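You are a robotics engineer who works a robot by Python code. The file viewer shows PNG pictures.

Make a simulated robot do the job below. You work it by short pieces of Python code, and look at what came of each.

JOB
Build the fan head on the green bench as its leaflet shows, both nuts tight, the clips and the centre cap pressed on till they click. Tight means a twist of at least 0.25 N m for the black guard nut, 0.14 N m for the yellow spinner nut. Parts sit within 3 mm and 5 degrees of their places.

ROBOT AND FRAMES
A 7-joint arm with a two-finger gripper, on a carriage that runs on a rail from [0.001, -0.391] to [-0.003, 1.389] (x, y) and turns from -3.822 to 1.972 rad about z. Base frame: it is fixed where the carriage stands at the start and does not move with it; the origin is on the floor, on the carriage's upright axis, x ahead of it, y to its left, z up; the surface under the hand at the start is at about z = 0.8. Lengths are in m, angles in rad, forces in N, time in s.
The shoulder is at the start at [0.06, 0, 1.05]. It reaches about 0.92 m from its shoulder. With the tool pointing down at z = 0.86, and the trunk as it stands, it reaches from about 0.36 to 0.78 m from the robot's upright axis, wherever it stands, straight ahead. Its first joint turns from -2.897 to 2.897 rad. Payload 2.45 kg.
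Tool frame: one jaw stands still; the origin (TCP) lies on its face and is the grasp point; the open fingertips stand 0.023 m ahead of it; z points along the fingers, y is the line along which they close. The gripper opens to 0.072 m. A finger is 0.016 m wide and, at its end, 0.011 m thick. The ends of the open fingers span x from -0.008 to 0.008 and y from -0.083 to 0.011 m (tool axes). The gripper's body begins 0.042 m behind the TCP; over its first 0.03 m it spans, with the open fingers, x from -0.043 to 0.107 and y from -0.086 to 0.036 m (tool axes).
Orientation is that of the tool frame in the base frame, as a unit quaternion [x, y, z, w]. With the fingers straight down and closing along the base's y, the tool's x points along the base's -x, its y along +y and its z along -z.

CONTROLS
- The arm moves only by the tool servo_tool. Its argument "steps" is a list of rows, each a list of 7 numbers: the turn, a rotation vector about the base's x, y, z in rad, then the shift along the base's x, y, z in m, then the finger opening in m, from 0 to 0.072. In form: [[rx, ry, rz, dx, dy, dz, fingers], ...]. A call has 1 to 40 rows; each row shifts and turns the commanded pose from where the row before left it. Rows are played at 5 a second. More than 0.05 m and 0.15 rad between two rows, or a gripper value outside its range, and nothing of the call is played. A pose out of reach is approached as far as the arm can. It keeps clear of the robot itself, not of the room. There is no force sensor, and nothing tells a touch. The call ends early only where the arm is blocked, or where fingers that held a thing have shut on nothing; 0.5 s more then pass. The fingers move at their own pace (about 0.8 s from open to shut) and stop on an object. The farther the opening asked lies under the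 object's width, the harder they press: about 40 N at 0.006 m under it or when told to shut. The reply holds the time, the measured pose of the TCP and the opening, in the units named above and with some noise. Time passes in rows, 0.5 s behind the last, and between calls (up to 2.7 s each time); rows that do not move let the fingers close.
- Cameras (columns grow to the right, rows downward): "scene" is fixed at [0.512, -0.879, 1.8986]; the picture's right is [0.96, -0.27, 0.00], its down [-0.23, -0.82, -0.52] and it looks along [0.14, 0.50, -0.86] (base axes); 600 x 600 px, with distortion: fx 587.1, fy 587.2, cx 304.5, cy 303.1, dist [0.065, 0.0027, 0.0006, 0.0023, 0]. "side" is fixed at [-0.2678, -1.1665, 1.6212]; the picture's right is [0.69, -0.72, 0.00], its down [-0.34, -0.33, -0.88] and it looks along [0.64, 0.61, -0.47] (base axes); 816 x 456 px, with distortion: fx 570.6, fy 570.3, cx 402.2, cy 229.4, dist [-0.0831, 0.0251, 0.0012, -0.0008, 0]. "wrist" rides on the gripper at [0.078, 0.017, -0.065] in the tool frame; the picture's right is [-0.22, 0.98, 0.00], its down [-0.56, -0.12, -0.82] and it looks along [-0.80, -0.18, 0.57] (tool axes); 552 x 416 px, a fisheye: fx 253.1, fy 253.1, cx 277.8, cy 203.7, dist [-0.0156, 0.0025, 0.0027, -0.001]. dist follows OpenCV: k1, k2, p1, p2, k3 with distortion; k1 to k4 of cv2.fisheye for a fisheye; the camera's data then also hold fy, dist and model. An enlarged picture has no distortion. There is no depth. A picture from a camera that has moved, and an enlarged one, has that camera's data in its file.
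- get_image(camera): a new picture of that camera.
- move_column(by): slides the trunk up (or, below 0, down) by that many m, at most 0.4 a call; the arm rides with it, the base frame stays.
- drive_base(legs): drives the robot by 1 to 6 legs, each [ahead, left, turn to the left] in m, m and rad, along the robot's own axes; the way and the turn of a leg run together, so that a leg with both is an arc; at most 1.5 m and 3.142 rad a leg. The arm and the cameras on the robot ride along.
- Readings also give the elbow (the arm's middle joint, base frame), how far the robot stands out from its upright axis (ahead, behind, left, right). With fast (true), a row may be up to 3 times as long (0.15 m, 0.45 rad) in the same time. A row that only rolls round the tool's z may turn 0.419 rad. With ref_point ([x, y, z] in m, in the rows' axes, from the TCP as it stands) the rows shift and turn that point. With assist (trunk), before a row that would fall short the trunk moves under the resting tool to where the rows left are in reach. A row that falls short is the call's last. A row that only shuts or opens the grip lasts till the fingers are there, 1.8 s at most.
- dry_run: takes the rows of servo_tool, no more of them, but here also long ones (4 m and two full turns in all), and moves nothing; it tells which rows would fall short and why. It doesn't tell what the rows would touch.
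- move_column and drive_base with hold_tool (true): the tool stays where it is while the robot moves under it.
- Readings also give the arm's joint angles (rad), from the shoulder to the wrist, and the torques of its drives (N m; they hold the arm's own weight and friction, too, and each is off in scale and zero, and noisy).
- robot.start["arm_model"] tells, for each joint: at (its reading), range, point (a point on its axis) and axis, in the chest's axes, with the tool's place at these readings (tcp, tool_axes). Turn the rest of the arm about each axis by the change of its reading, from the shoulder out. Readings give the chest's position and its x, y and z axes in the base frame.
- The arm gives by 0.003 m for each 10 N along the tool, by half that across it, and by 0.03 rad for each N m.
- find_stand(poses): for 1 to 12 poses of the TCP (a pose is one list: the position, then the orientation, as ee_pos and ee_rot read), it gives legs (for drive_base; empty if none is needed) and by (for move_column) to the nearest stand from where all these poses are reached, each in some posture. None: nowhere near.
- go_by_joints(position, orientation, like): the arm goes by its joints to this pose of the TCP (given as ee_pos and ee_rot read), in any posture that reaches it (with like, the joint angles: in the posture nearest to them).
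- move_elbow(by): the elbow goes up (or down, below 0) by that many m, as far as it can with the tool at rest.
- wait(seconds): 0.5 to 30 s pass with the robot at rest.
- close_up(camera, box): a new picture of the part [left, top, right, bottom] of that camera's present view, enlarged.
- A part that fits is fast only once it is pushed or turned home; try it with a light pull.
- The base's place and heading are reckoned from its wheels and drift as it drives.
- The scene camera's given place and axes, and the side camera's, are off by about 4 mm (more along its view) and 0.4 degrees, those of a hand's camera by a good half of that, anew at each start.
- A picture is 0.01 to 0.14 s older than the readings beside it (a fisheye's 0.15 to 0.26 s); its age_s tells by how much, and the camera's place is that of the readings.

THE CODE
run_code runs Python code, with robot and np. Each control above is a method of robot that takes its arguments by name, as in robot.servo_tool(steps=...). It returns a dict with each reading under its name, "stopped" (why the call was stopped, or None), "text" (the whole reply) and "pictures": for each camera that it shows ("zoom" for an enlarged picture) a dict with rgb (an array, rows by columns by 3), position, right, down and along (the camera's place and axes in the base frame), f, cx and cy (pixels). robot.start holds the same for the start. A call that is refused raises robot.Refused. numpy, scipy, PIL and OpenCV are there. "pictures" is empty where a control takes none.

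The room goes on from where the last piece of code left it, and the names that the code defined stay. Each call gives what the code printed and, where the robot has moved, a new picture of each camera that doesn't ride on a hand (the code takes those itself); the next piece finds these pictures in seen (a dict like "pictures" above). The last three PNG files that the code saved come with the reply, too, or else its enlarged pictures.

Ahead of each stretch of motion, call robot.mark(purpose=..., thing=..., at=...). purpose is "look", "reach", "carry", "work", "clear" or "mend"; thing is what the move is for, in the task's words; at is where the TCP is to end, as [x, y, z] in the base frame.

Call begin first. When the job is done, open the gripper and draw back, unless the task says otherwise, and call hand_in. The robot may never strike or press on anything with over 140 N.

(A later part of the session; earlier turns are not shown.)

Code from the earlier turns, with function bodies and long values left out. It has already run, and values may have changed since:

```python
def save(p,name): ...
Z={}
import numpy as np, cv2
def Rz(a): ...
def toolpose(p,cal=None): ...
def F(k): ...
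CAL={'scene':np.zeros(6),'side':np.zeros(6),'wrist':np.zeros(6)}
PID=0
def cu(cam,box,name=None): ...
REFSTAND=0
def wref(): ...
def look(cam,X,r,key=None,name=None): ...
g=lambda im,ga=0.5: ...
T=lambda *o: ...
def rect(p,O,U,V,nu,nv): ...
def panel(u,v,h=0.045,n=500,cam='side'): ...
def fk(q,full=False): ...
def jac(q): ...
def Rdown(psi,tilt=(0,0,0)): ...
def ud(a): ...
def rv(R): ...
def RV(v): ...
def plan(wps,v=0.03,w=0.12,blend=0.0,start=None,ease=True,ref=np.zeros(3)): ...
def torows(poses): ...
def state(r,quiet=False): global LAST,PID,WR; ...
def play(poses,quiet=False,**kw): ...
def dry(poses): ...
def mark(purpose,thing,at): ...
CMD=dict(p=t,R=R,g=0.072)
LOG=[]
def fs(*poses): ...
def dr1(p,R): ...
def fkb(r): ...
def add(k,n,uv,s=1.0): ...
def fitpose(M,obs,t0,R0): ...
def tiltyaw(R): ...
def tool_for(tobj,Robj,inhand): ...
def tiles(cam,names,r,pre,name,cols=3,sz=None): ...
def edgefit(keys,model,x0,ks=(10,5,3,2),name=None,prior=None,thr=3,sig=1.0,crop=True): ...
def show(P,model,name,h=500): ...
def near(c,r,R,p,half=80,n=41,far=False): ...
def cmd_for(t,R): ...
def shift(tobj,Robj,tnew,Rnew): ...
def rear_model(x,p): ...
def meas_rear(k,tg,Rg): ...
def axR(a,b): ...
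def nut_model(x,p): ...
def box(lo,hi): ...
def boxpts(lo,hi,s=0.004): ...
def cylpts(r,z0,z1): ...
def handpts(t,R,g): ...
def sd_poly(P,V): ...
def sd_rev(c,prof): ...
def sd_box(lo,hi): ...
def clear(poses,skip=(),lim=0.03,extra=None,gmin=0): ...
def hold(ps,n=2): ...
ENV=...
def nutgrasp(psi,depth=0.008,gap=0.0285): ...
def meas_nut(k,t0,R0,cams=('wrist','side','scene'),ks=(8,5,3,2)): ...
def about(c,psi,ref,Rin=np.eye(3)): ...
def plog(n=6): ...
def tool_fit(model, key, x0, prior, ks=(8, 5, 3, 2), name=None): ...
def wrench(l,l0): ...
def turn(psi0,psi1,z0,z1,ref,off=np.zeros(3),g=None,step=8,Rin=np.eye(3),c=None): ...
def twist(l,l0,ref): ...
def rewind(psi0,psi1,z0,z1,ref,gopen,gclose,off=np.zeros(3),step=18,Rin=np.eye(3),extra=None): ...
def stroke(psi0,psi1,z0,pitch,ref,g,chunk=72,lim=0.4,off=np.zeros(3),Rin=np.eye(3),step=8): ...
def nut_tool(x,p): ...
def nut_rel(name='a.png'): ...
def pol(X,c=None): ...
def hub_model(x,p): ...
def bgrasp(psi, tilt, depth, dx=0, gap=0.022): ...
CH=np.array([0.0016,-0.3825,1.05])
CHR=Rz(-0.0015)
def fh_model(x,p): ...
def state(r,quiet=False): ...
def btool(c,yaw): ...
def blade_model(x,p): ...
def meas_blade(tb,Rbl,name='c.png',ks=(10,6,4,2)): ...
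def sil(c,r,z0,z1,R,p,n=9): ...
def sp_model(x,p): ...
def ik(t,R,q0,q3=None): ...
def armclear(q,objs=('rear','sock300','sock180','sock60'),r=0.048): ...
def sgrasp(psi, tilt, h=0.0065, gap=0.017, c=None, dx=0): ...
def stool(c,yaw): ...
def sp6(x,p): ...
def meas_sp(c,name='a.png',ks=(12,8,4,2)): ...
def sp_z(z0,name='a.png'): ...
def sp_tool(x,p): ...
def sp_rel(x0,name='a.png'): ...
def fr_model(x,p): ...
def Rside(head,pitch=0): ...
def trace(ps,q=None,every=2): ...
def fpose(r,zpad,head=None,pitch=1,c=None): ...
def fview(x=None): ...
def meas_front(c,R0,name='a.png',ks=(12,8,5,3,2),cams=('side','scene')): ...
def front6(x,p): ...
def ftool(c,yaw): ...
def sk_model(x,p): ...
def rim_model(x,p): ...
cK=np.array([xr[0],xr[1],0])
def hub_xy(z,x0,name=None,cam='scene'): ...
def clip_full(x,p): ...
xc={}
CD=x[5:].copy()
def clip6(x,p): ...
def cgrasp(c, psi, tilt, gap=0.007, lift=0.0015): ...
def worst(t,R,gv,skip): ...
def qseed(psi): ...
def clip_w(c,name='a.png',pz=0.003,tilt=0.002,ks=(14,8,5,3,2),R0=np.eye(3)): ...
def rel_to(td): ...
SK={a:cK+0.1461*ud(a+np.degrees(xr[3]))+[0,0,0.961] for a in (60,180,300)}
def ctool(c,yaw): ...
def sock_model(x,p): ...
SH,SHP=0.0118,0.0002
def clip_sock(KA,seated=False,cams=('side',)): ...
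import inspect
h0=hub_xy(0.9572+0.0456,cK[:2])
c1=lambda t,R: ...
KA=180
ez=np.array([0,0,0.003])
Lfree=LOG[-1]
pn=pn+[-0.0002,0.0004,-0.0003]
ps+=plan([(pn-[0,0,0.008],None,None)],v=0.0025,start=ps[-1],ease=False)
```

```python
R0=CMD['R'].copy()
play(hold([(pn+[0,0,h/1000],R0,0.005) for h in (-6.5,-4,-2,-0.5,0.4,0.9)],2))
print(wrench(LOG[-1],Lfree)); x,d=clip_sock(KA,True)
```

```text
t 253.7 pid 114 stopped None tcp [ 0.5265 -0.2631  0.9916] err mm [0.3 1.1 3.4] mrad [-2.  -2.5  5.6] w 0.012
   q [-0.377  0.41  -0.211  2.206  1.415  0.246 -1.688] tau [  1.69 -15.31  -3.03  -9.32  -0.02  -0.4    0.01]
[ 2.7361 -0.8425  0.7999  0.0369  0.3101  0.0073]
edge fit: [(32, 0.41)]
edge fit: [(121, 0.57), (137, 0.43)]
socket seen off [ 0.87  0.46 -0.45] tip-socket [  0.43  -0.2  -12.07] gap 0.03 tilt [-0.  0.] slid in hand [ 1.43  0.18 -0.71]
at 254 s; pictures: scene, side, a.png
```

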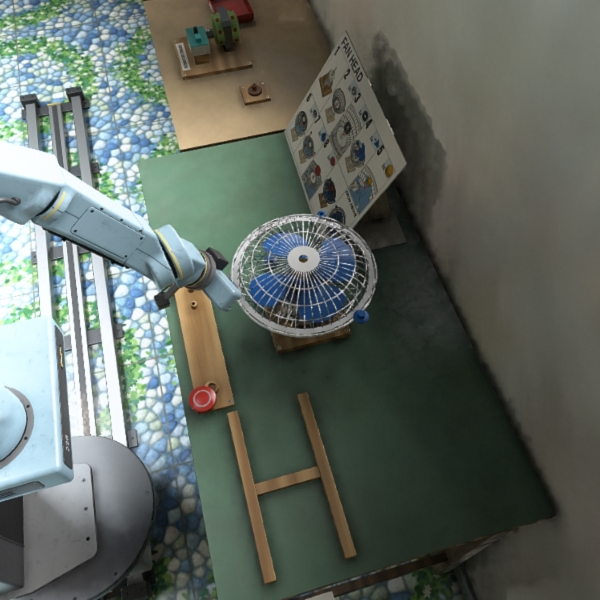

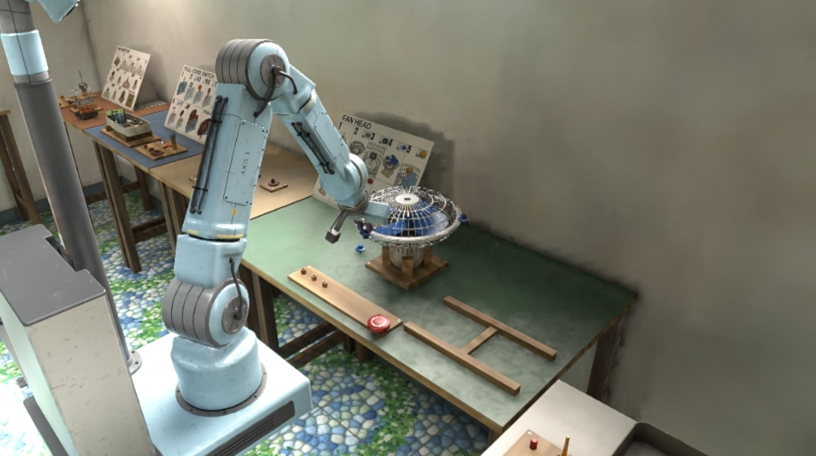

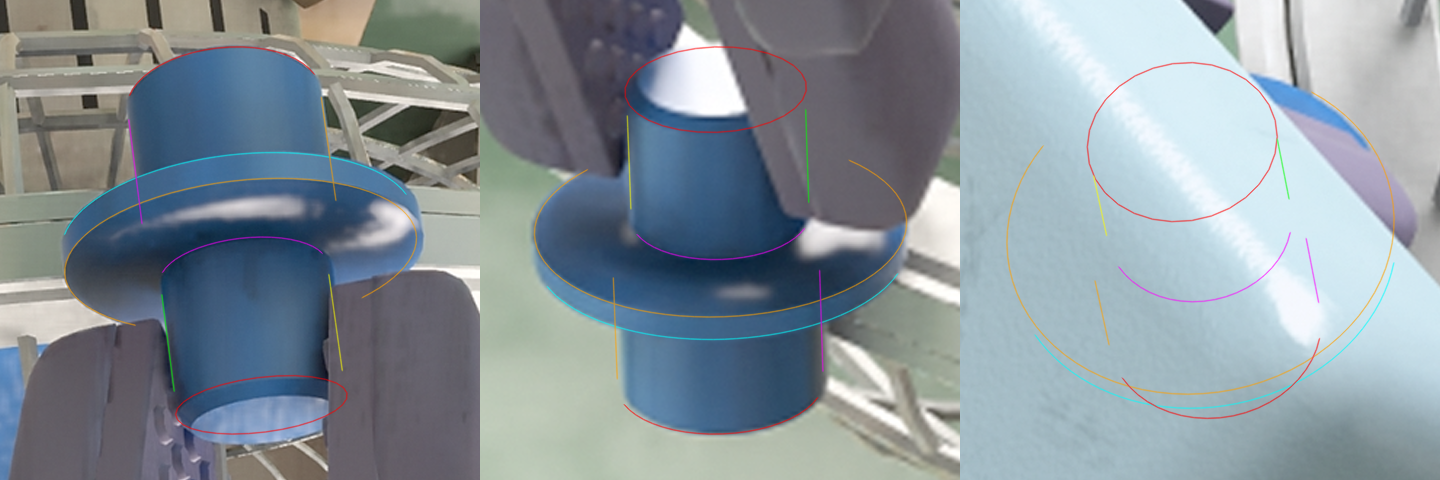

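```python
play(hold([(pn+[0,0,0.0015],R0,0.005)],1))
print(wrench(LOG[-1],Lfree)); x,d=clip_sock(KA,True)
```

```text
t 254.2 pid 115 stopped None tcp [ 0.5265 -0.2631  0.9915] err mm [0.3 1.1 2.8] mrad [-2.  -2.3  5.7] w 0.012
   q [-0.377  0.41  -0.211  2.206  1.414  0.246 -1.686] tau [  1.64 -15.42  -3.    -9.05  -0.05  -0.42   0.01]
[ 1.8688 -0.8749  1.2408 -0.0386  0.3369 -0.0247]
edge fit: [(32, 0.44)]
edge fit: [(117, 0.58), (137, 0.39)]
socket seen off [ 0.94  0.48 -0.53] tip-socket [  0.48  -0.19 -12.05] gap 0.05 tilt [-0.1 -0. ] slid in hand [ 1.52  0.18 -0.76]
at 254 s; pictures: scene, side, a.png
```

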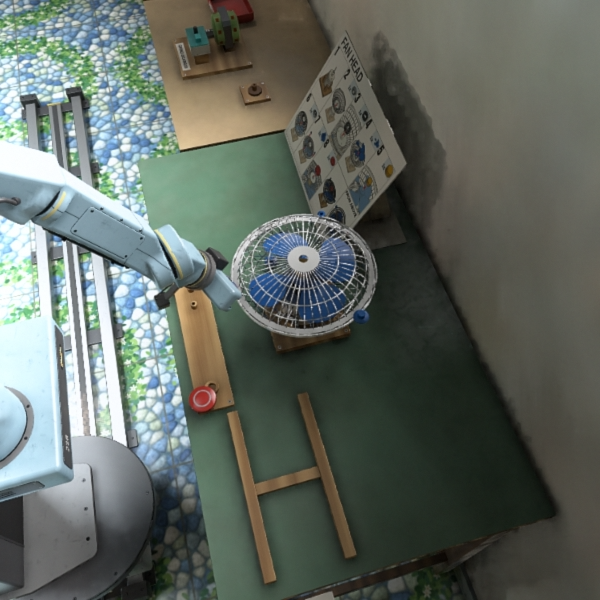

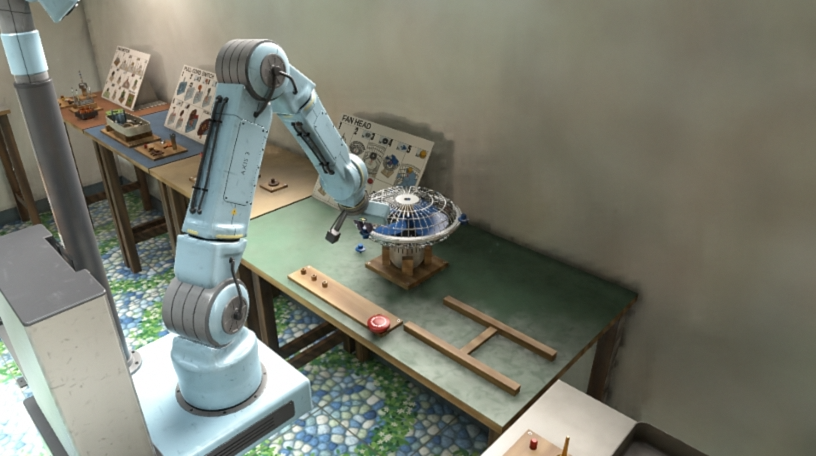

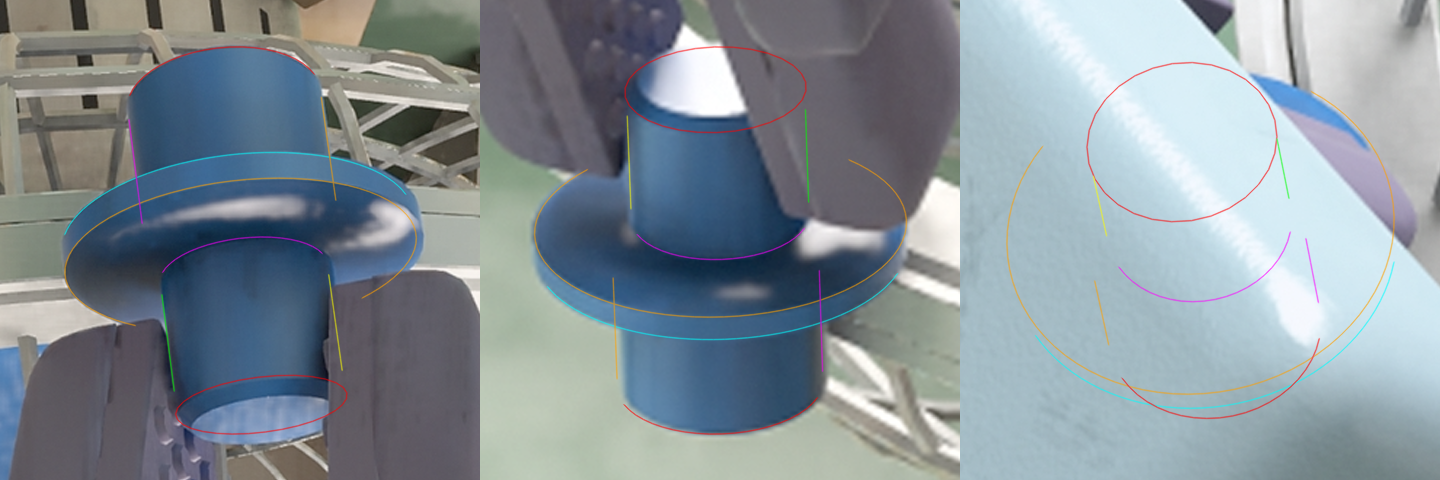

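```python
def taus(n=12):
    A=[];E=[]
    for i in range(n):
        r=robot.get_image(camera='wrist')
        if 'joint torques' not in r: print(r.keys(), r['text']); return None
        A.append(r['joint torques']);E.append(r['ee_pos'])
    return np.array(A),np.array(E)
o=taus()
if o is not None: print(o[0].mean(0),o[0].std(0),o[1].mean(0),o[1].std(0))
for l in LOG[-18:]: print(l['pid'],l['time'],l['cp'],((l['t']-l['cp'])*1000).round(2),l['tau'],l['q'])
```

```text
dict_keys(['stopped', 'text', 'taken', 'pictures']) taken
98 222.0 [ 0.7494 -0.4012  1.0066] [ 0.29 -0.25  2.08] [ -0.38 -28.59  -0.79 -11.32   0.39   0.32  -0.07] [ 0.14   1.084 -0.12   0.761  0.168  1.777 -2.449]
99 223.7 [ 0.7484 -0.4014  0.988 ] [-0.78  0.55  3.91] [ -0.05 -27.66  -0.62 -10.67   0.36   0.17  -0.09] [ 0.141  1.091 -0.113  0.799  0.187  1.726 -2.454]
100 225.4 [ 0.7484 -0.4014  0.982 ] [-0.46  0.68  7.98] [ -1.52 -21.5   -0.93  -7.29  -0.32  -0.07  -0.06] [ 0.143  1.093 -0.11   0.801  0.192  1.719 -2.456]
101 227.1 [ 0.7484 -0.4014  0.991 ] [-0.1  -0.65  3.12] [ -0.08 -27.85  -0.67 -11.44   0.43   0.25  -0.05] [ 0.143  1.089 -0.11   0.794  0.18   1.733 -2.452]
102 230.0 [ 0.7484 -0.4014  0.9775] [-0.24 -0.73 11.93] [  0.73 -15.26  -2.41  -4.56  -1.31  -1.09  -0.08] [ 0.133  1.1   -0.143  0.794  0.218  1.737 -2.475]
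103 231.7 [ 0.7484 -0.4014  0.9873] [-0.51 -0.43  1.98] [ -0.18 -28.11  -1.11 -11.95   0.44   0.21  -0.04] [ 0.131  1.094 -0.143  0.799  0.209  1.737 -2.47 ]
104 232.4 [ 0.7484 -0.4014  0.9888] [-0.5  -0.45  0.53] [ -0.79 -30.33  -0.81 -12.93   0.74   0.46  -0.03] [ 0.129  1.093 -0.145  0.803  0.209  1.735 -2.47 ]
105 233.5 [ 0.7469 -0.4024  0.9881] [-0.01  0.88  2.59] [  0.01 -27.46  -0.78 -11.45   0.34   0.37  -0.04] [ 0.129  1.086 -0.143  0.813  0.211  1.73  -2.47 ]
106 237.0 [ 0.5584 -0.3745  0.8465] [-0.1  -0.15  3.27] [ -0.26 -21.41  -0.97  -5.71   0.11   0.29  -0.08] [ 0.075  0.817 -0.113  1.995  1.154  0.698 -2.69 ]
107 238.5 [ 0.5697 -0.3551  0.8383] [-0.02 -0.65  4.18] [ -0.68 -21.21  -0.86  -6.42   0.13   0.28  -0.04] [ 0.04   0.845 -0.103  1.958  1.176  0.677 -2.656]
108 239.9 [ 0.5712 -0.3563  0.8383] [ 0.01 -0.43  2.87] [ -0.34 -21.53  -1.07  -6.05   0.05   0.33  -0.05] [ 0.042  0.846 -0.103  1.955  1.173  0.679 -2.655]
109 243.3 [ 0.5276 -0.2626  1.0059] [-2.17  3.12  4.13] [  0.08 -14.38  -1.45  -8.7   -0.02  -0.12  -0.08] [-0.464  0.375 -0.293  2.194  1.222  0.241 -1.478]
110 245.2 [ 0.5265 -0.265   0.9938] [-1.08  1.52  4.07] [  0.83 -15.06  -2.49  -8.37  -0.13  -0.28  -0.07] [-0.389  0.396 -0.227  2.203  1.335  0.253 -1.607]
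111 247.1 [ 0.5264 -0.2646  0.98  ] [-0.32  1.83 10.27] [ 2.35 -4.96 -2.94  3.05 -0.56 -0.93  0.05] [-0.38   0.41  -0.215  2.217  1.532  0.244 -1.805]
112 248.9 [ 0.5264 -0.2646  0.9897] [-0.57  1.9   3.63] [  0.6  -14.68  -2.38  -8.86  -0.03  -0.31  -0.07] [-0.396  0.407 -0.239  2.203  1.374  0.26  -1.649]
113 252.0 [ 0.5262 -0.2642  0.9792] [-0.08  1.17 11.07] [ 1.99 -4.97 -2.51  1.41 -0.39 -0.69 -0.04] [-0.367  0.41  -0.201  2.213  1.504  0.239 -1.775]
114 253.7 [ 0.5262 -0.2642  0.9881] [-0.62  0.57  3.56] [  1.69 -15.31  -3.03  -9.32  -0.02  -0.4    0.01] [-0.377  0.41  -0.211  2.206  1.415  0.246 -1.688]
115 254.2 [ 0.5262 -0.2642  0.9887] [-0.63  0.58  2.94] [  1.64 -15.42  -3.    -9.05  -0.05  -0.42   0.01] [-0.377  0.41  -0.211  2.206  1.414  0.246 -1.686]
at 254 s; pictures: none, as the robot has not moved
```

```python
kb='w%d_K'%PID; sb='side%d_K'%PID; tb=LOG[-1]['ee'].copy()
mark('clear','clip',toolpose(WR)[0])
play([(CMD['p'],R0,0.018)]*3)
print('moved',(LOG[-1]['ee']-tb)*1000,(LOG[-1]['t']-LOG[-2]['t'])*1000, wrench(LOG[-1],LOG[-2])); x,d=clip_sock(KA,True)
```

```text
t 255.2 pid 116 stopped None tcp [ 0.5259 -0.2627  0.9915] err mm [-0.3  1.5  2.8] mrad [0.1 0.3 5.2] w 0.0184
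   q [-0.375  0.408 -0.211  2.208  1.41   0.25  -1.686] tau [  1.73 -14.84  -2.9   -8.03  -0.11  -0.47  -0.05]
moved [-0.4  0.4  0.2] [-0.7342  1.3872 -0.602 ] [-2.2893 -0.5733 -2.129   0.1334 -0.5508 -0.0053]
edge fit: [(32, 0.33)]
edge fit: [(131, 0.69), (143, 0.47)]
socket seen off [ 0.53  0.47 -0.67] tip-socket [  0.47  -0.25 -12.01] gap 0.09 tilt [-0.4  0.1] slid in hand [ 1.62 -0.24 -0.84]
at 255 s; pictures: scene, side, a.png
```

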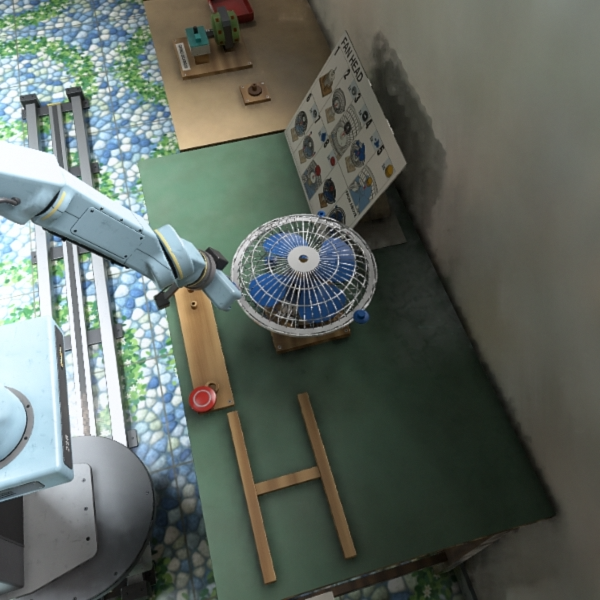

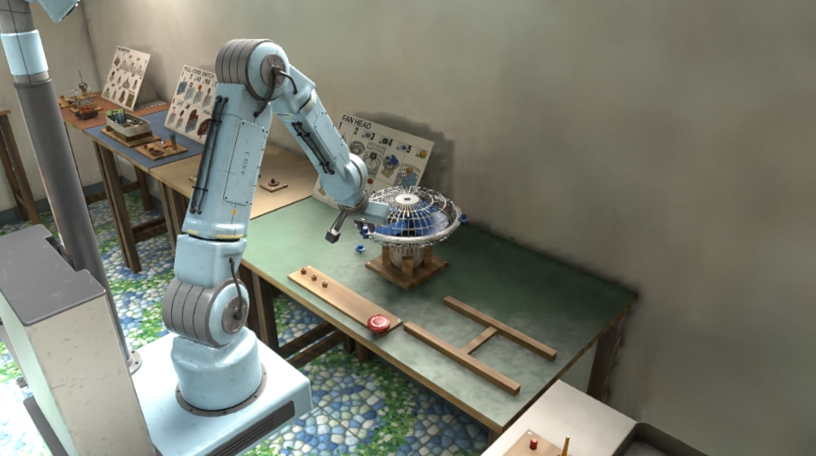

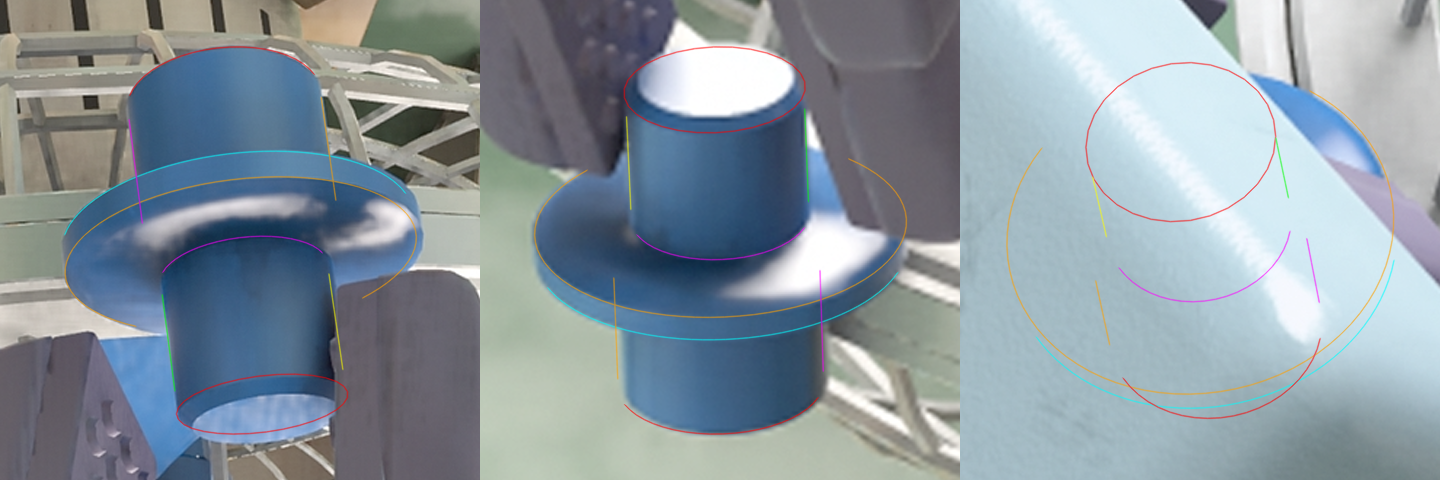

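```python
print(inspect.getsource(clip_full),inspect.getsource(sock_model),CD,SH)
def conc(k,KA,gap=0):
    p=F(k); u=np.cross([0,0,1],SK[KA]-p['position']); u/=np.linalg.norm(u); ez_=np.array([0,0,1.])
    def sm(x,p):
        c=SK[KA]+x[0]*u+x[1]*ez_; r=x[2]
        return [near(c-[0,0,SH[-1] if np.ndim(SH) else SH],r,None,p,70)]+sock_model(np.r_[c,SH],p)[3:]
    def sm2(x,p):
        c=SK[KA]+x[0]*u+x[1]*ez_; return [(C-c)*[1+x[2]*100,1+x[2]*100,1]+c for C in sock_model(np.r_[c,SH],p)[2:]]
    def cm(x,p):
        c=SK[KA]+x[0]*u+(x[1]+0.0141+gap)*ez_; return [(C-c)*[1+x[2]*100,1+x[2]*100,1]+c for C in clip6(np.r_[c,0,0],p)[1:4]]
    import io,contextlib
    with contextlib.redirect_stdout(io.StringIO()):
        a=edgefit([p],sm2,[0,0,0],ks=(14,8,4,2),thr=2,prior=[.01,.01,.0003]); b=edgefit([p],cm,a*[1,1,0],ks=(12,8,4,2),thr=2,prior=[.01,.01,.0003])
    print(k,'dir',u.round(2),'clip-socket lateral, z',((b-a)[:2]*1000).round(2))
for pid,gp in ((110,6.3),(111,0),(112,2.6),(113,0),(114,0),(115,0),(116,0)):
    for cam in ('w','side'): conc('%s%d_K'%(cam,pid),180,gp/1000)
for pid,gp in ((99,1.6),(100,0),(101,5.2),(102,0),(104,0)):
    for cam in ('w','side'): conc('%s%d_K'%(cam,pid),300,gp/1000)
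save(Z['w109_K']['rgb'],'a.png'); save(Z['side109_K']['rgb'],'b.png')
```

```text
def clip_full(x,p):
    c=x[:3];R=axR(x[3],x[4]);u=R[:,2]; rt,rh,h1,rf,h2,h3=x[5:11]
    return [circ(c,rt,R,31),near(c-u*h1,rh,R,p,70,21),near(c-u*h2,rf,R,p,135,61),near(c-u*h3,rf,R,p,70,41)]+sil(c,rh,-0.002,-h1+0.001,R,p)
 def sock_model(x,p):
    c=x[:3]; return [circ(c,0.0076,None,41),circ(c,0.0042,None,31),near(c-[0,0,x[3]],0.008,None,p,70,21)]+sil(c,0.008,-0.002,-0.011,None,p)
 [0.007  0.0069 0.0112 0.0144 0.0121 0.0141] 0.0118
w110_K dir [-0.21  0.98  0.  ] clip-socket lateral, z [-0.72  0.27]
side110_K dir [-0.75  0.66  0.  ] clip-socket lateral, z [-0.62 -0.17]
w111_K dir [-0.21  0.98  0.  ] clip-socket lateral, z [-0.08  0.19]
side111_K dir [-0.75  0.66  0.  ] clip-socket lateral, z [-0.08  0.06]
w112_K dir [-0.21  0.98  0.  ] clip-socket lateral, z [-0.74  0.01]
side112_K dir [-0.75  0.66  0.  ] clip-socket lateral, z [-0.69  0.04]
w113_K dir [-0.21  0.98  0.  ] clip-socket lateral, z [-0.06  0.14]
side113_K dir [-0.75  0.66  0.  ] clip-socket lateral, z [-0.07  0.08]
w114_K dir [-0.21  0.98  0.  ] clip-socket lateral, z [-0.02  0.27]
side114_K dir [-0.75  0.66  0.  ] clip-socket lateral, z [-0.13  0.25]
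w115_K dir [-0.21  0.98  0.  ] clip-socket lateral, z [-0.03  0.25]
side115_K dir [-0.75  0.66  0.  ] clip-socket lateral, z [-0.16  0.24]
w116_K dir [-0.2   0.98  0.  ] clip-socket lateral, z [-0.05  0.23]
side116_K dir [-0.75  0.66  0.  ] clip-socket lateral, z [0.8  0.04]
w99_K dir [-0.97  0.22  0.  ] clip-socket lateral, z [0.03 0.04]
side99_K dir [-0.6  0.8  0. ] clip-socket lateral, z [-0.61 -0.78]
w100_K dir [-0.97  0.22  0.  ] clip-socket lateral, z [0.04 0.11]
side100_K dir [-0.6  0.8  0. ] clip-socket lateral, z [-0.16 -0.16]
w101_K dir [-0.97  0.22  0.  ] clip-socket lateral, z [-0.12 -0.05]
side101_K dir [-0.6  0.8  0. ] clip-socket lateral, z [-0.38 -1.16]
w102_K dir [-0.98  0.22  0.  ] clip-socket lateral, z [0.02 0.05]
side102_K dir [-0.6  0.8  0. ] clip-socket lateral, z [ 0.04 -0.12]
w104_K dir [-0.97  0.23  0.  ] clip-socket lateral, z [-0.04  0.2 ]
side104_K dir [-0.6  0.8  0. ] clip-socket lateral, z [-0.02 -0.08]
at 255 s; pictures: a.png, b.png
```

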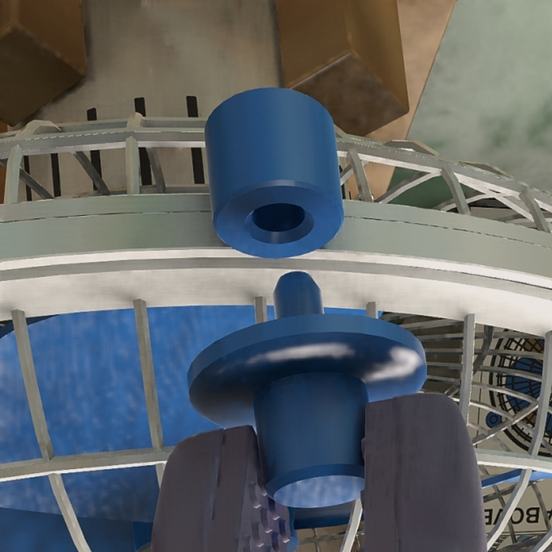

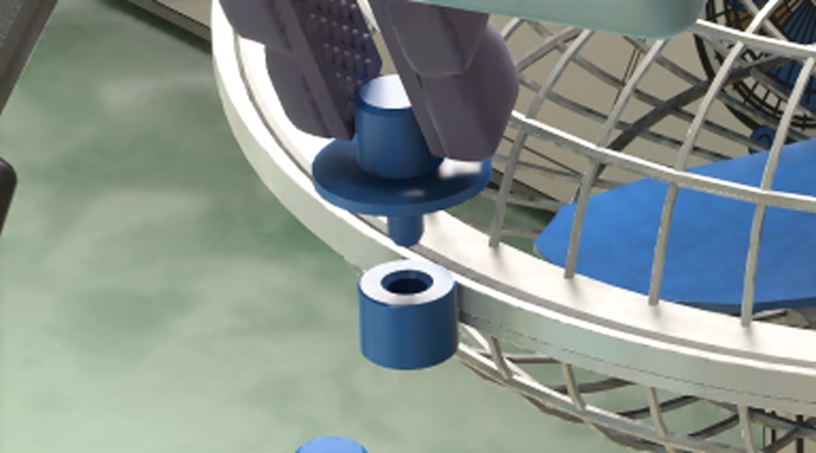

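```python
print(LAST['text']); print(CH,CHR,REFSTAND,CAL.get('st1'),hub_xy(0.9572+0.0456,cK[:2])-h0)
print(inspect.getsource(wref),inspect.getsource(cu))
ENV['clip180']=sd_rev(SK[180],[(0.0145,0.9612),(0.0145,0.964),(0.007,0.964),(0.007,0.9763)])
CH1=CH.copy()
for dy in (0.24,0.28):
    CH=CH1+[0,dy,0]
    for PS,TL in ((15,28),(30,28)):
        tc,Rc=cgrasp(xc['C1'],PS,TL,0.013); az=ud(PS+90); print('dy',dy,'C1',PS,TL)
        P=[(*cmd_for(tc+az*s+[0,0,h],Rc),0.026) for s,h in ((0,0),(0.024,0.006),(0.05,0.03),(0.06,0.08),(0.06,0.13),(0.06,0.16))]
        clear(P); trace(P[::-1],q=np.array([0,0.9,0,1.5,-0.5,1.0,0.8]),every=5)
    for PS in (-5,0):
        tc,Rc=cgrasp(SK[60]+[0,0,0.0141],PS,28,0.006,0.0025); print('K60',PS)
        P=[(*cmd_for(tc+[0,0,0.03],Rc),0.012),(*cmd_for(tc,Rc),0.012),(*cmd_for(tc,Rc),0.018)]
        clear(P); trace(P,q=np.array([0,0.9,0,1.0,-0.5,1.5,0.8]),every=5)
CH=CH1
```

```text
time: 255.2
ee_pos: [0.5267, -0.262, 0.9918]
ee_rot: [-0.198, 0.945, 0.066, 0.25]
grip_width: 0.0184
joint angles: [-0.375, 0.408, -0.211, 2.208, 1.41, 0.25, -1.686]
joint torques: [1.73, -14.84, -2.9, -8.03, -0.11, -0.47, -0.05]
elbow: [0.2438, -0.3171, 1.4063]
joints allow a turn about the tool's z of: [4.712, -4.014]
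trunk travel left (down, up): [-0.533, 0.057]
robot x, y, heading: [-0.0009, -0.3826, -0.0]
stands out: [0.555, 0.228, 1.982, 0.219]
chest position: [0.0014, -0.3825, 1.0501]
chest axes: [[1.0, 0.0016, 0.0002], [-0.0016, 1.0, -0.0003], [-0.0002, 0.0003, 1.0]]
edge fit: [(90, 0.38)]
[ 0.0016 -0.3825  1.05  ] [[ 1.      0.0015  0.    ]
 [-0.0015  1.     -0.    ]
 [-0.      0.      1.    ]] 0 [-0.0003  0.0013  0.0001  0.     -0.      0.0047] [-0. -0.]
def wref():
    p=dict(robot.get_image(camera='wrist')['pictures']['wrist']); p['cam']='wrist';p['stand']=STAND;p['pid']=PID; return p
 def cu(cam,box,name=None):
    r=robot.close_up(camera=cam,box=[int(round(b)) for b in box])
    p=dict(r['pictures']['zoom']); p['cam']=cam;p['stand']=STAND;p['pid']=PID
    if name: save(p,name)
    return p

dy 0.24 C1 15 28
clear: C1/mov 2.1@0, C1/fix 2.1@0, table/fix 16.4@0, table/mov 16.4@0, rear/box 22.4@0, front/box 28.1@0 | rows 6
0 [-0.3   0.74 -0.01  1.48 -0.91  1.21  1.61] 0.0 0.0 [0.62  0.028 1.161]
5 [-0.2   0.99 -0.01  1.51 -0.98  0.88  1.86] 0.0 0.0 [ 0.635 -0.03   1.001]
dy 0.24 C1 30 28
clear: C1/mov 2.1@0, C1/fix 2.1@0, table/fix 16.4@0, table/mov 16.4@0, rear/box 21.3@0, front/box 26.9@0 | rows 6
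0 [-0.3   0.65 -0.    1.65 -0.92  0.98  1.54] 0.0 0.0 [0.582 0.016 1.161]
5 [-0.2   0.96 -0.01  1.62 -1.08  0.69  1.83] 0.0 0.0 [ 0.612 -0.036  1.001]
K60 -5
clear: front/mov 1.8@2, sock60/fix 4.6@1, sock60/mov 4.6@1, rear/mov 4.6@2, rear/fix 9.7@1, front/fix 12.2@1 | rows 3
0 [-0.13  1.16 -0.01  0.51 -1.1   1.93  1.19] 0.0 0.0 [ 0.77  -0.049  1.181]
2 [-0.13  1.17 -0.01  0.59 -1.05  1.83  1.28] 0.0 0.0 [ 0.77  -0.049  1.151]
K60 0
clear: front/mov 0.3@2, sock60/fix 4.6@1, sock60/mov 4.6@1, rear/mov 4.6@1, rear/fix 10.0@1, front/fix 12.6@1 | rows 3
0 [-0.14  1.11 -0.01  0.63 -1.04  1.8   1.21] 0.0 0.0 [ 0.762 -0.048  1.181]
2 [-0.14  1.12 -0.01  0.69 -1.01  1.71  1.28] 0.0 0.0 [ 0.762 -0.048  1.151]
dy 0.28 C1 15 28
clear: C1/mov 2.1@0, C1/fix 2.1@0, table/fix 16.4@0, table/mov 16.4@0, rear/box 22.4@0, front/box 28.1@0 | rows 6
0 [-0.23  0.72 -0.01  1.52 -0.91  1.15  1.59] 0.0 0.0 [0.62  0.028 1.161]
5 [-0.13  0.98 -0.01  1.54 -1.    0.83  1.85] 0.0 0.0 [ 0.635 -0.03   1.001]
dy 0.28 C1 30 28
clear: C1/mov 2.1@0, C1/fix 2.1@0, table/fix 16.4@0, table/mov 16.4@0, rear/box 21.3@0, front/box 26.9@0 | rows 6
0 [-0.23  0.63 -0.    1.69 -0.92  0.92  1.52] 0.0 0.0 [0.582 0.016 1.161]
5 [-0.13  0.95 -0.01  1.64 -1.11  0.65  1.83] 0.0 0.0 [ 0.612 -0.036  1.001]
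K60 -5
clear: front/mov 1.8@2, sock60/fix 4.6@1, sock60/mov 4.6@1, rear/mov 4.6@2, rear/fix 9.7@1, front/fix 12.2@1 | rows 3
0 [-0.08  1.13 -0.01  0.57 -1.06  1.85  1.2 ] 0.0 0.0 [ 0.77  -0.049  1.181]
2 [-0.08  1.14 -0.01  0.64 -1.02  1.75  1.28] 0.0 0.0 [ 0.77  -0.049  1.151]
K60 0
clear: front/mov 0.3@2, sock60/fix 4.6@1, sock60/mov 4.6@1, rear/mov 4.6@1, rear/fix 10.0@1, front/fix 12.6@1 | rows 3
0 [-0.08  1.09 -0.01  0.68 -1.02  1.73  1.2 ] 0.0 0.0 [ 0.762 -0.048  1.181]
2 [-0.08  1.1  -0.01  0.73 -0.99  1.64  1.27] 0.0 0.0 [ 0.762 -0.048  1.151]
at 255 s; pictures: 782_zoom.png
```

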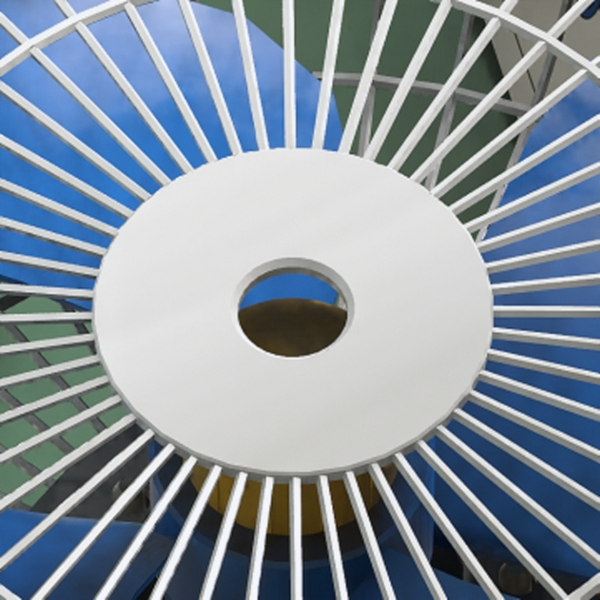

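```python
p0=CMD['p'].copy();R0=CMD['R'].copy(); az=ud(204)
rel=[(p0+0.0015*R0[:,1],R0,0.018),(p0+0.003*R0[:,1]+0.002*az,R0,0.021)]
ps=plan([(rel[-1][0]+0.02*az+[0,0,0.006],R0,0.026),(rel[-1][0]+0.02*az+0.022*ud(165)+[0,0,0.01],R0,0.026)],v=0.018,blend=0.5,start=rel[-1])
dr=[(ps[-1][0]+[0,s,0],R0,0.026) for s in np.linspace(0,0.24,13)]
clear([(p+ez,a,b) for p,a,b in rel+ps]); clear([(p+ez,a,b) for p,a,b in dr])
mark('clear','clip',ps[-1][0]); play(rel+ps,True)
ch0=np.array(LAST['chest position']); ca0=np.array(LAST['chest axes']).T
PS,TL=20,28; tc,Rc=cgrasp(xc['C1'],PS,TL,0.013)
mark('reach','clip',tc)
r=robot.drive_base(legs=[[0,0.24,0]]); print(r['text'])
```

```text
clear: clip180/fix 0.2@0, clip180/mov 3.4@0, front/mov 3.8@0, rear/mov 5.4@0, sock180/fix 6.0@0, sock180/mov 6.3@0, rear/fix 11.7@0, front/fix 14.3@0 | rows 7
clear: clip180/mov 16.8@1, sock180/mov 26.0@1 | rows 13
time: 258.9
ee_pos: [0.4836, -0.026, 1.0022]
ee_rot: [-0.194, 0.946, 0.067, 0.249]
grip_width: 0.0245
joint angles: [-0.387, 0.314, -0.192, 2.328, 1.566, 0.206, -1.803]
joint torques: [-0.42, -13.4, -1.02, -8.1, -0.07, 0.07, -0.05]
elbow: [0.2133, -0.0918, 1.4244]
trunk travel left (down, up): [-0.533, 0.057]
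robot x, y, heading: [-0.0014, -0.1431, 0.006]
stands out: [0.513, 0.228, 1.745, 0.455]
chest position: [0.0017, -0.1445, 1.0495]
chest axes: [[1.0, 0.0031, 0.0], [-0.0031, 1.0, -0.0001], [0.0, 0.0001, 1.0]]
at 259 s; pictures: scene, side
```

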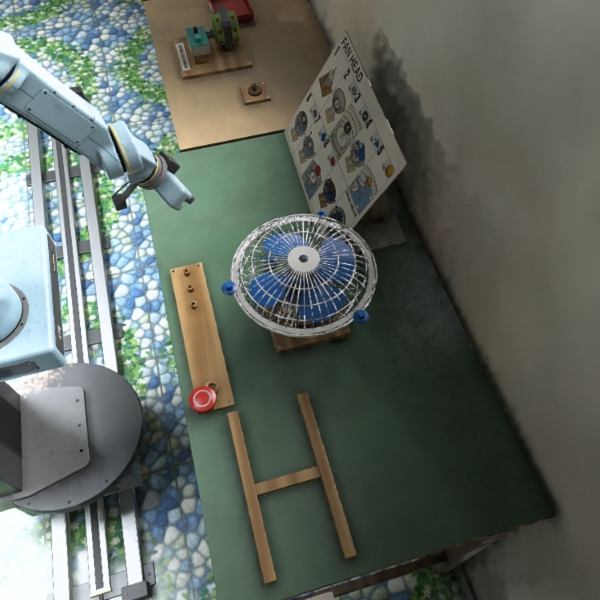

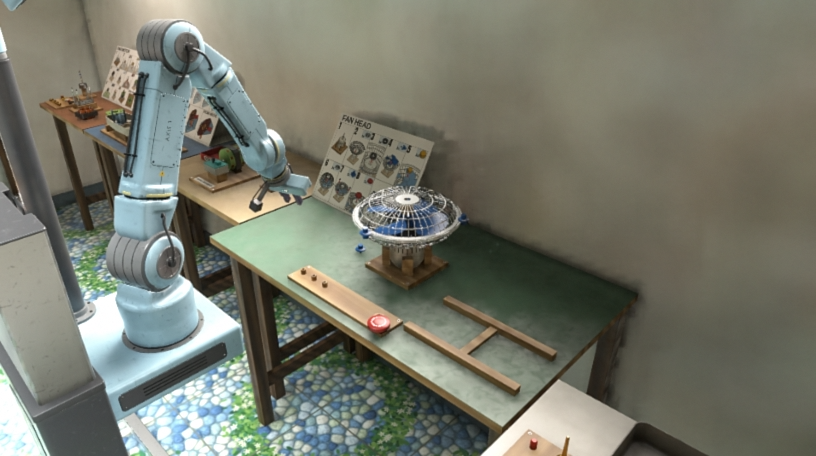

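```python
STAND=2; CAL['st2']=CAL['st1'].copy()
CH=np.array(r['chest position']); CH[2]=1.05; CHRo=CHR.copy(); CHR=Rz(0.0031)
dR=CHR@CHRo.T; CMD.update(p=CH+dR@(CMD['p']-CH1),R=dR@CMD['R'])
print(((LOG[-1]['ee']-LOG[-1]['cp'])*1000).round(1)); state(r)
for cam in ('side','scene'):
    look(cam,SK[180]+[0,0,0.005],0.03,'%s%d_K'%(cam,PID))
conc('side%d_K'%PID,180)
xx=edgefit(['side%d_K'%PID,'scene%d_K'%PID],clip6,np.r_[SK[180]+[0,0,0.0141],0,0],name='b.png',ks=(10,5,3,2),thr=2); print((xx[:3]-SK[180]-[0,0,0.0141])*1000,np.degrees(xx[3:]))
save(WR,'c.png')
t,R=toolpose(WR)
for cam in ('side','scene'): look(cam,t+R@[0,-0.012,0],0.05,'%s%d_T'%(cam,PID))
def fbox(t,R,g):
    o=[]
    for y0,y1 in ((0,0.011),(-g-0.011,-g)):
        o.append(t+np.array([[-.008,y0,0],[-.008,y0,.023],[.008,y0,.023],[.008,y0,0],[.008,y0,.023],[.008,y1,.023],[.008,y1,0],[.008,y1,.023],[-.008,y1,.023],[-.008,y1,0],[-.008,y1,.023],[-.008,y0,.023]])@R.T)
    return o
show(['side%d_T'%PID,'scene%d_T'%PID],lambda p:fbox(t,R,0.0245),'a.png')
```

```text
[-0.9  0.7  3.5]
t 258.9 pid 118 stopped None tcp [ 0.4833 -0.0261  1.002 ] err mm [ 0.2 -1.6  3.2] mrad [ 2.5 -1.2 -5.8] w 0.0245
   q [-0.387  0.314 -0.192  2.328  1.566  0.206 -1.803] tau [ -0.42 -13.4   -1.02  -8.1   -0.07   0.07  -0.05]
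side118_K dir [-0.75  0.66  0.  ] clip-socket lateral, z [0.03 0.16]
edge fit: [(164, 0.27), (161, 0.48)]
[ 0.102  -0.517   0.2214] [ 0.2624 -0.0652]
at 259 s; pictures: b.png, c.png, a.png
```

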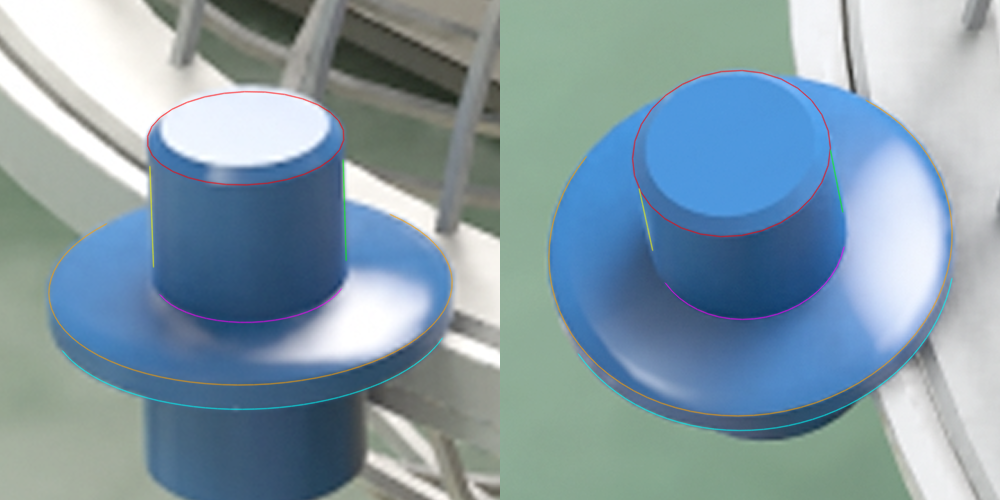

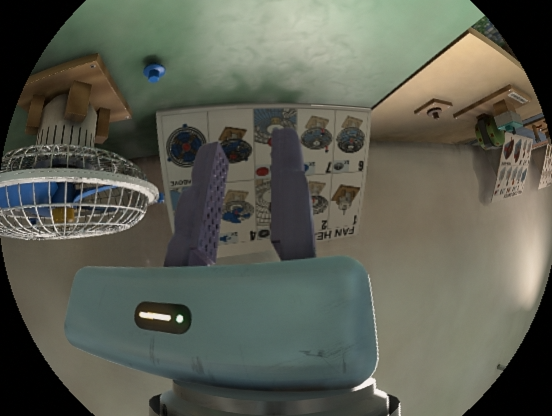

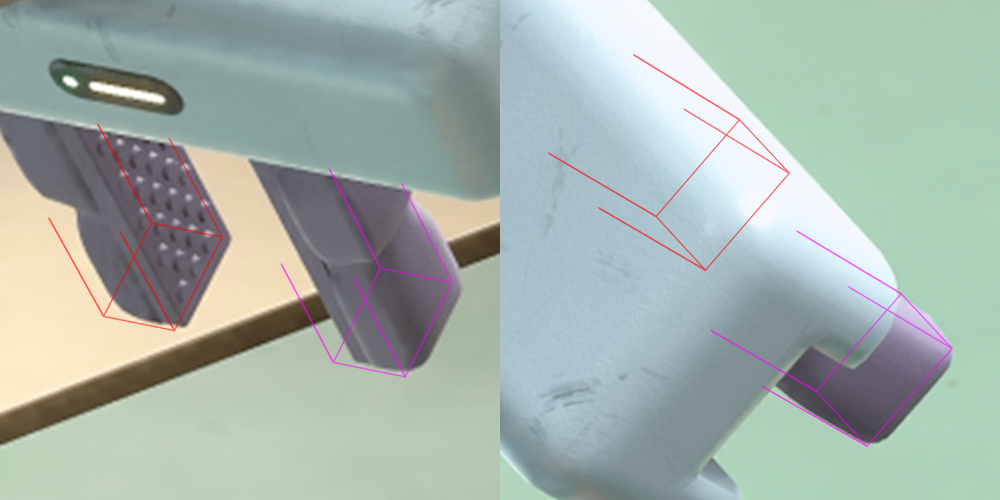

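```python
az=ud(PS+90); pre=tc+0.022*az+[0,0,0.006]
Rg=lambda psi,tl:cgrasp(xc['C1'],psi,tl)[1]
wp=[(*c1(np.array([0.52,-0.03,0.985]),Rg(104,19)),0.026),
    (*c1(np.array([0.585,-0.04,0.925]),Rg(58,19)),0.026),
    (*c1(tc+0.052*az+[0,0,0.03],Rc),0.026),(*c1(pre-[0,0,0.001],Rc),0.026)]
ps=plan(wp,v=0.028,w=0.125,blend=1.0)
clear(ps); trace(ps,every=1); dry(ps);
```

```text
clear: C1/mov 9.5@17, C1/fix 9.5@17, table/fix 21.4@17, table/mov 21.4@17 | rows 18
0 [-0.38  0.34 -0.18  2.3   1.39  0.19 -1.59] 0.0 0.0 [ 0.411 -0.062  1.157]
1 [-0.39  0.37 -0.19  2.24  0.84  0.19 -1.  ] 0.0 0.0 [ 0.43  -0.056  1.157]
2 [-0.4   0.42 -0.2   2.15  0.32  0.28 -0.45] 0.0 0.0 [ 0.457 -0.047  1.156]
3 [-0.4   0.46 -0.2   2.11  0.13  0.3  -0.17] 0.0 0.0 [ 0.471 -0.041  1.149]
4 [-0.4   0.49 -0.19  2.08 -0.01  0.29  0.09] 0.0 0.0 [ 0.48  -0.035  1.14 ]
5 [-0.41  0.53 -0.19  2.05 -0.15  0.3   0.34] 0.0 0.0 [ 0.49  -0.029  1.131]
6 [-0.41  0.57 -0.19  2.01 -0.27  0.33  0.57] 0.0 0.0 [ 0.501 -0.024  1.122]
7 [-0.41  0.6  -0.18  1.97 -0.37  0.36  0.77] 0.0 0.0 [ 0.512 -0.019  1.113]
8 [-0.4   0.64 -0.18  1.93 -0.44  0.41  0.93] 0.0 0.0 [ 0.525 -0.014  1.104]
9 [-0.4   0.68 -0.17  1.88 -0.51  0.45  1.09] 0.0 0.0 [ 0.537 -0.009  1.095]
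10 [-0.4   0.72 -0.17  1.84 -0.6   0.5   1.27] 0.0 0.0 [ 0.548 -0.003  1.084]
11 [-0.4   0.76 -0.16  1.79 -0.68  0.56  1.42] 0.0 0.0 [0.56  0.002 1.072]
12 [-0.39  0.8  -0.16  1.74 -0.74  0.63  1.55] 0.0 0.0 [0.573 0.007 1.061]
13 [-0.39  0.85 -0.15  1.68 -0.77  0.7   1.65] 0.0 0.0 [0.586 0.012 1.049]
14 [-0.38  0.9  -0.14  1.62 -0.8   0.78  1.73] 0.0 0.0 [0.601 0.016 1.037]
15 [-0.35  0.94 -0.14  1.58 -0.82  0.81  1.78] 0.0 0.0 [0.613 0.008 1.023]
16 [-0.33  0.96 -0.13  1.57 -0.84  0.79  1.79] 0.0 0.0 [ 0.617 -0.004  1.011]
17 [-0.31  0.97 -0.12  1.56 -0.85  0.78  1.8 ] 0.0 0.0 [ 0.62  -0.01   1.006]
every row is in reach
at 259 s; pictures: scene, side
```

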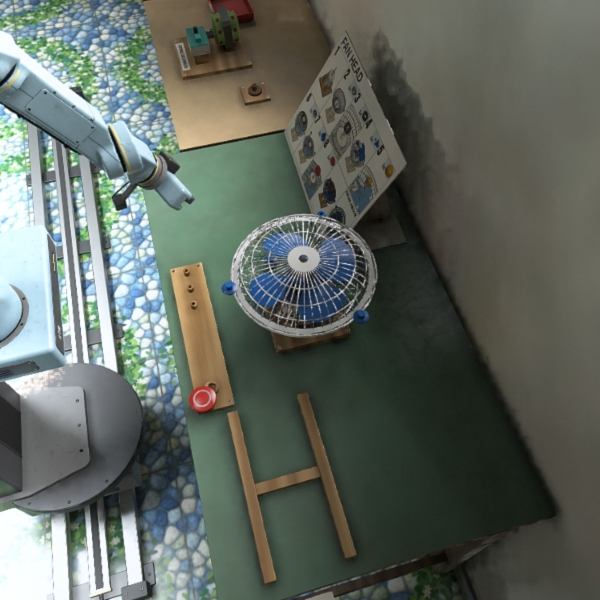

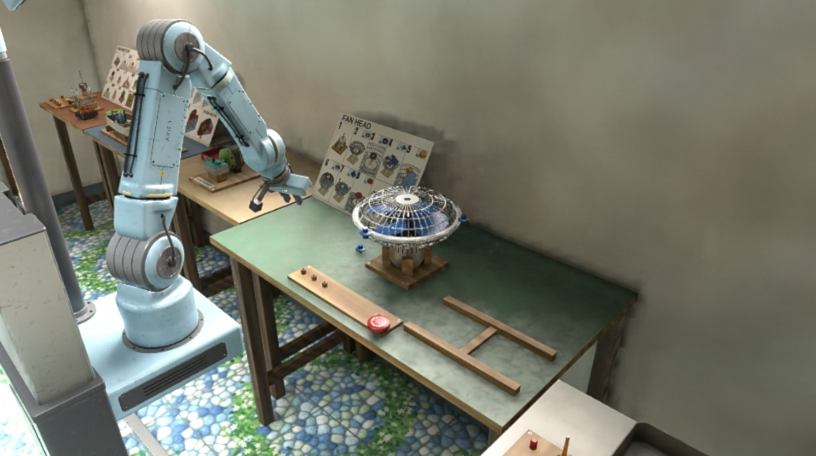

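```python
def mid(a,b): return ((a[0]+b[0])/2,RV(rv(b[1]@a[1].T)/2)@a[1],b[2])
ps2=[ps[0],mid(ps[0],ps[1]),ps[1],mid(ps[1],ps[2])]+ps[2:]
mark('reach','clip',tc); play(hold(ps2,2))
x=clip_w(xc['C1'],ks=(24,14,8,5,3,2)); cw=x[:3].copy()
```

```text
t 263.4 pid 119 stopped None tcp [ 0.6489 -0.0926  0.8484] err mm [ 0.4 -1.8  3. ] mrad [ 0.5  0.7 -8.7] w 0.0245
   q [-0.857  1.379 -1.208  1.553  0.726  0.984  0.548] tau [ -0.37 -23.51  -8.88  -3.35  -0.51  -0.14  -0.04]
edge fit: [(155, 0.29)]
clip by wrist [ 0.6435 -0.1164  0.8262] [-0.92  3.27  0.09] [0.04 0.06]
at 263 s; pictures: scene, side, a.png
```

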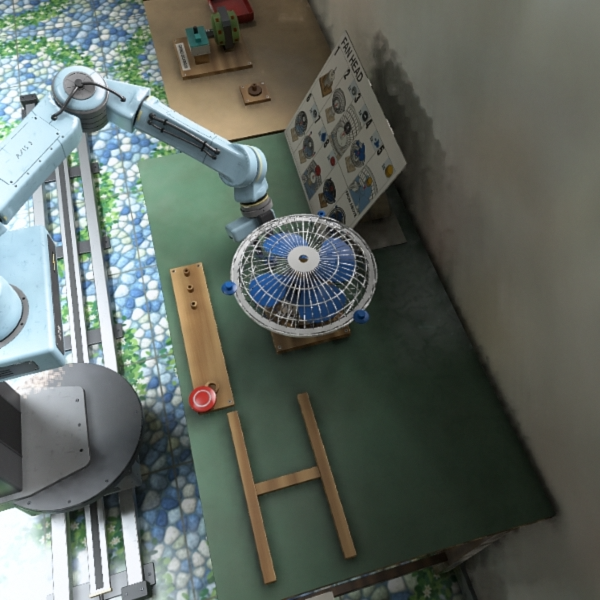

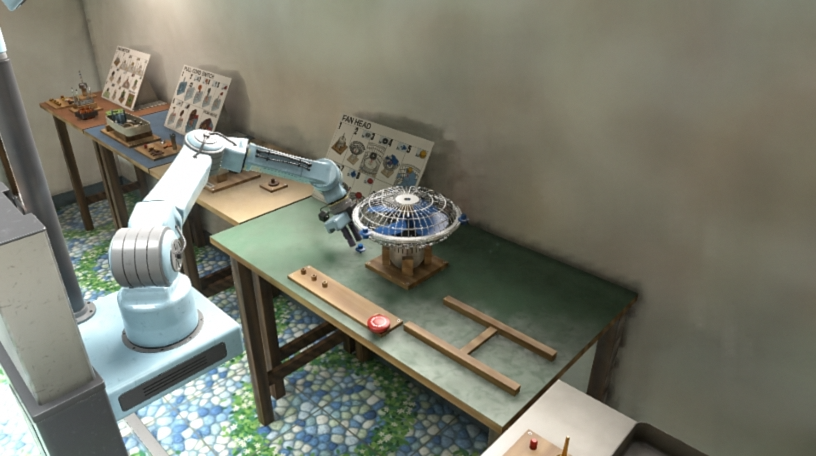

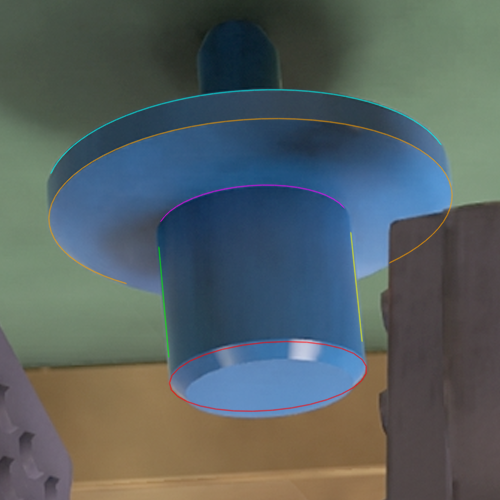

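```python
t,R=toolpose(WR); print(LAST['elbow'])
look('side',(t+xc['C1'])/2-[0,0,0.01],0.045,'side%d_T'%PID)
show(['side%d_T'%PID],lambda p:fbox(t,R,0.0245)+clip6(np.r_[xc['C1'],0,0],p),'a.png',h=800)
```

```text
[0.3519, 0.1362, 1.1132]
at 263 s; pictures: a.png
```

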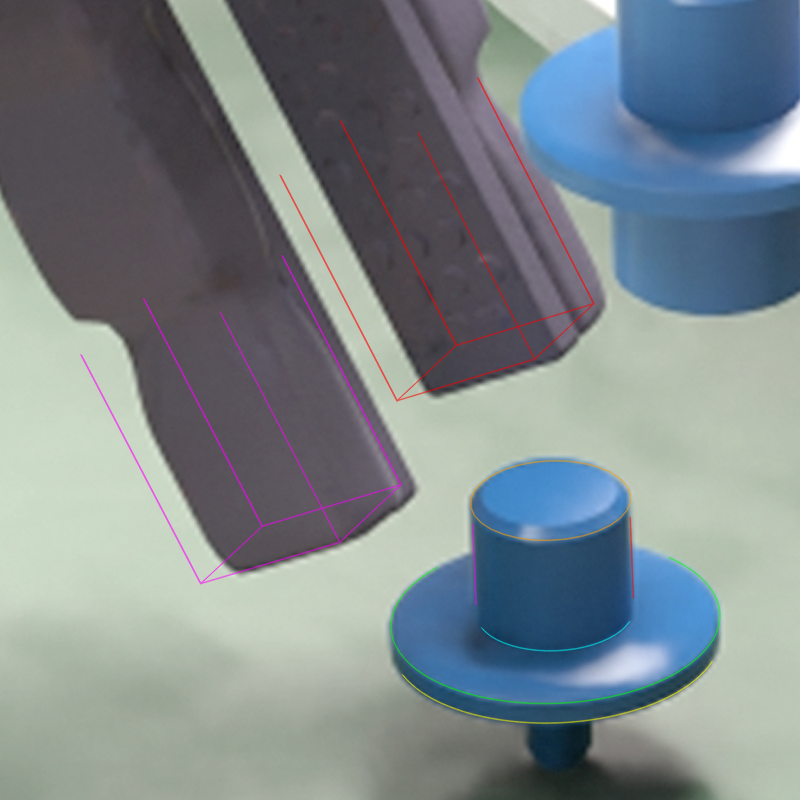

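```python
dd=np.array([0.0007,-0.0028,0]); CAL['st2'][:3]+=dd; cw=cw+dd
td=cgrasp(cw,PS,TL,0.0108,0.0028)[0]
ps=plan([(rel_to(td),None,0.026)],v=0.008); play(hold(ps,2))
x=clip_w(cw); t,R=toolpose(WR); print('in hand',R.T@(x[:3]-t), 'wanted',R.T@(x[:3]-cgrasp(x[:3],PS,TL,0.007,0.0025)[0]),'off',(t-cgrasp(x[:3],PS,TL,0.007,0.0025)[0])*1000)
```

```text
t 264.9 pid 120 stopped None tcp [ 0.6528 -0.1073  0.8431] err mm [ 0.3 -0.2  4.4] mrad [-0.6 -0.  -7.2] w 0.0245
   q [-0.826  1.384 -1.194  1.55   0.744  0.96   0.531] tau [ -0.65 -23.17  -8.66  -2.98  -0.44  -0.2   -0.03]
edge fit: [(146, 0.37)]
clip by wrist [ 0.644  -0.1194  0.8275] [-0.2  -0.21  1.32] [0.02 0.05]
in hand [ 0.0007 -0.0115  0.0174] wanted [ 0.0021 -0.0069  0.0163] off [3.6838 3.1532 0.3462]
at 265 s; pictures: scene, side, a.png
```

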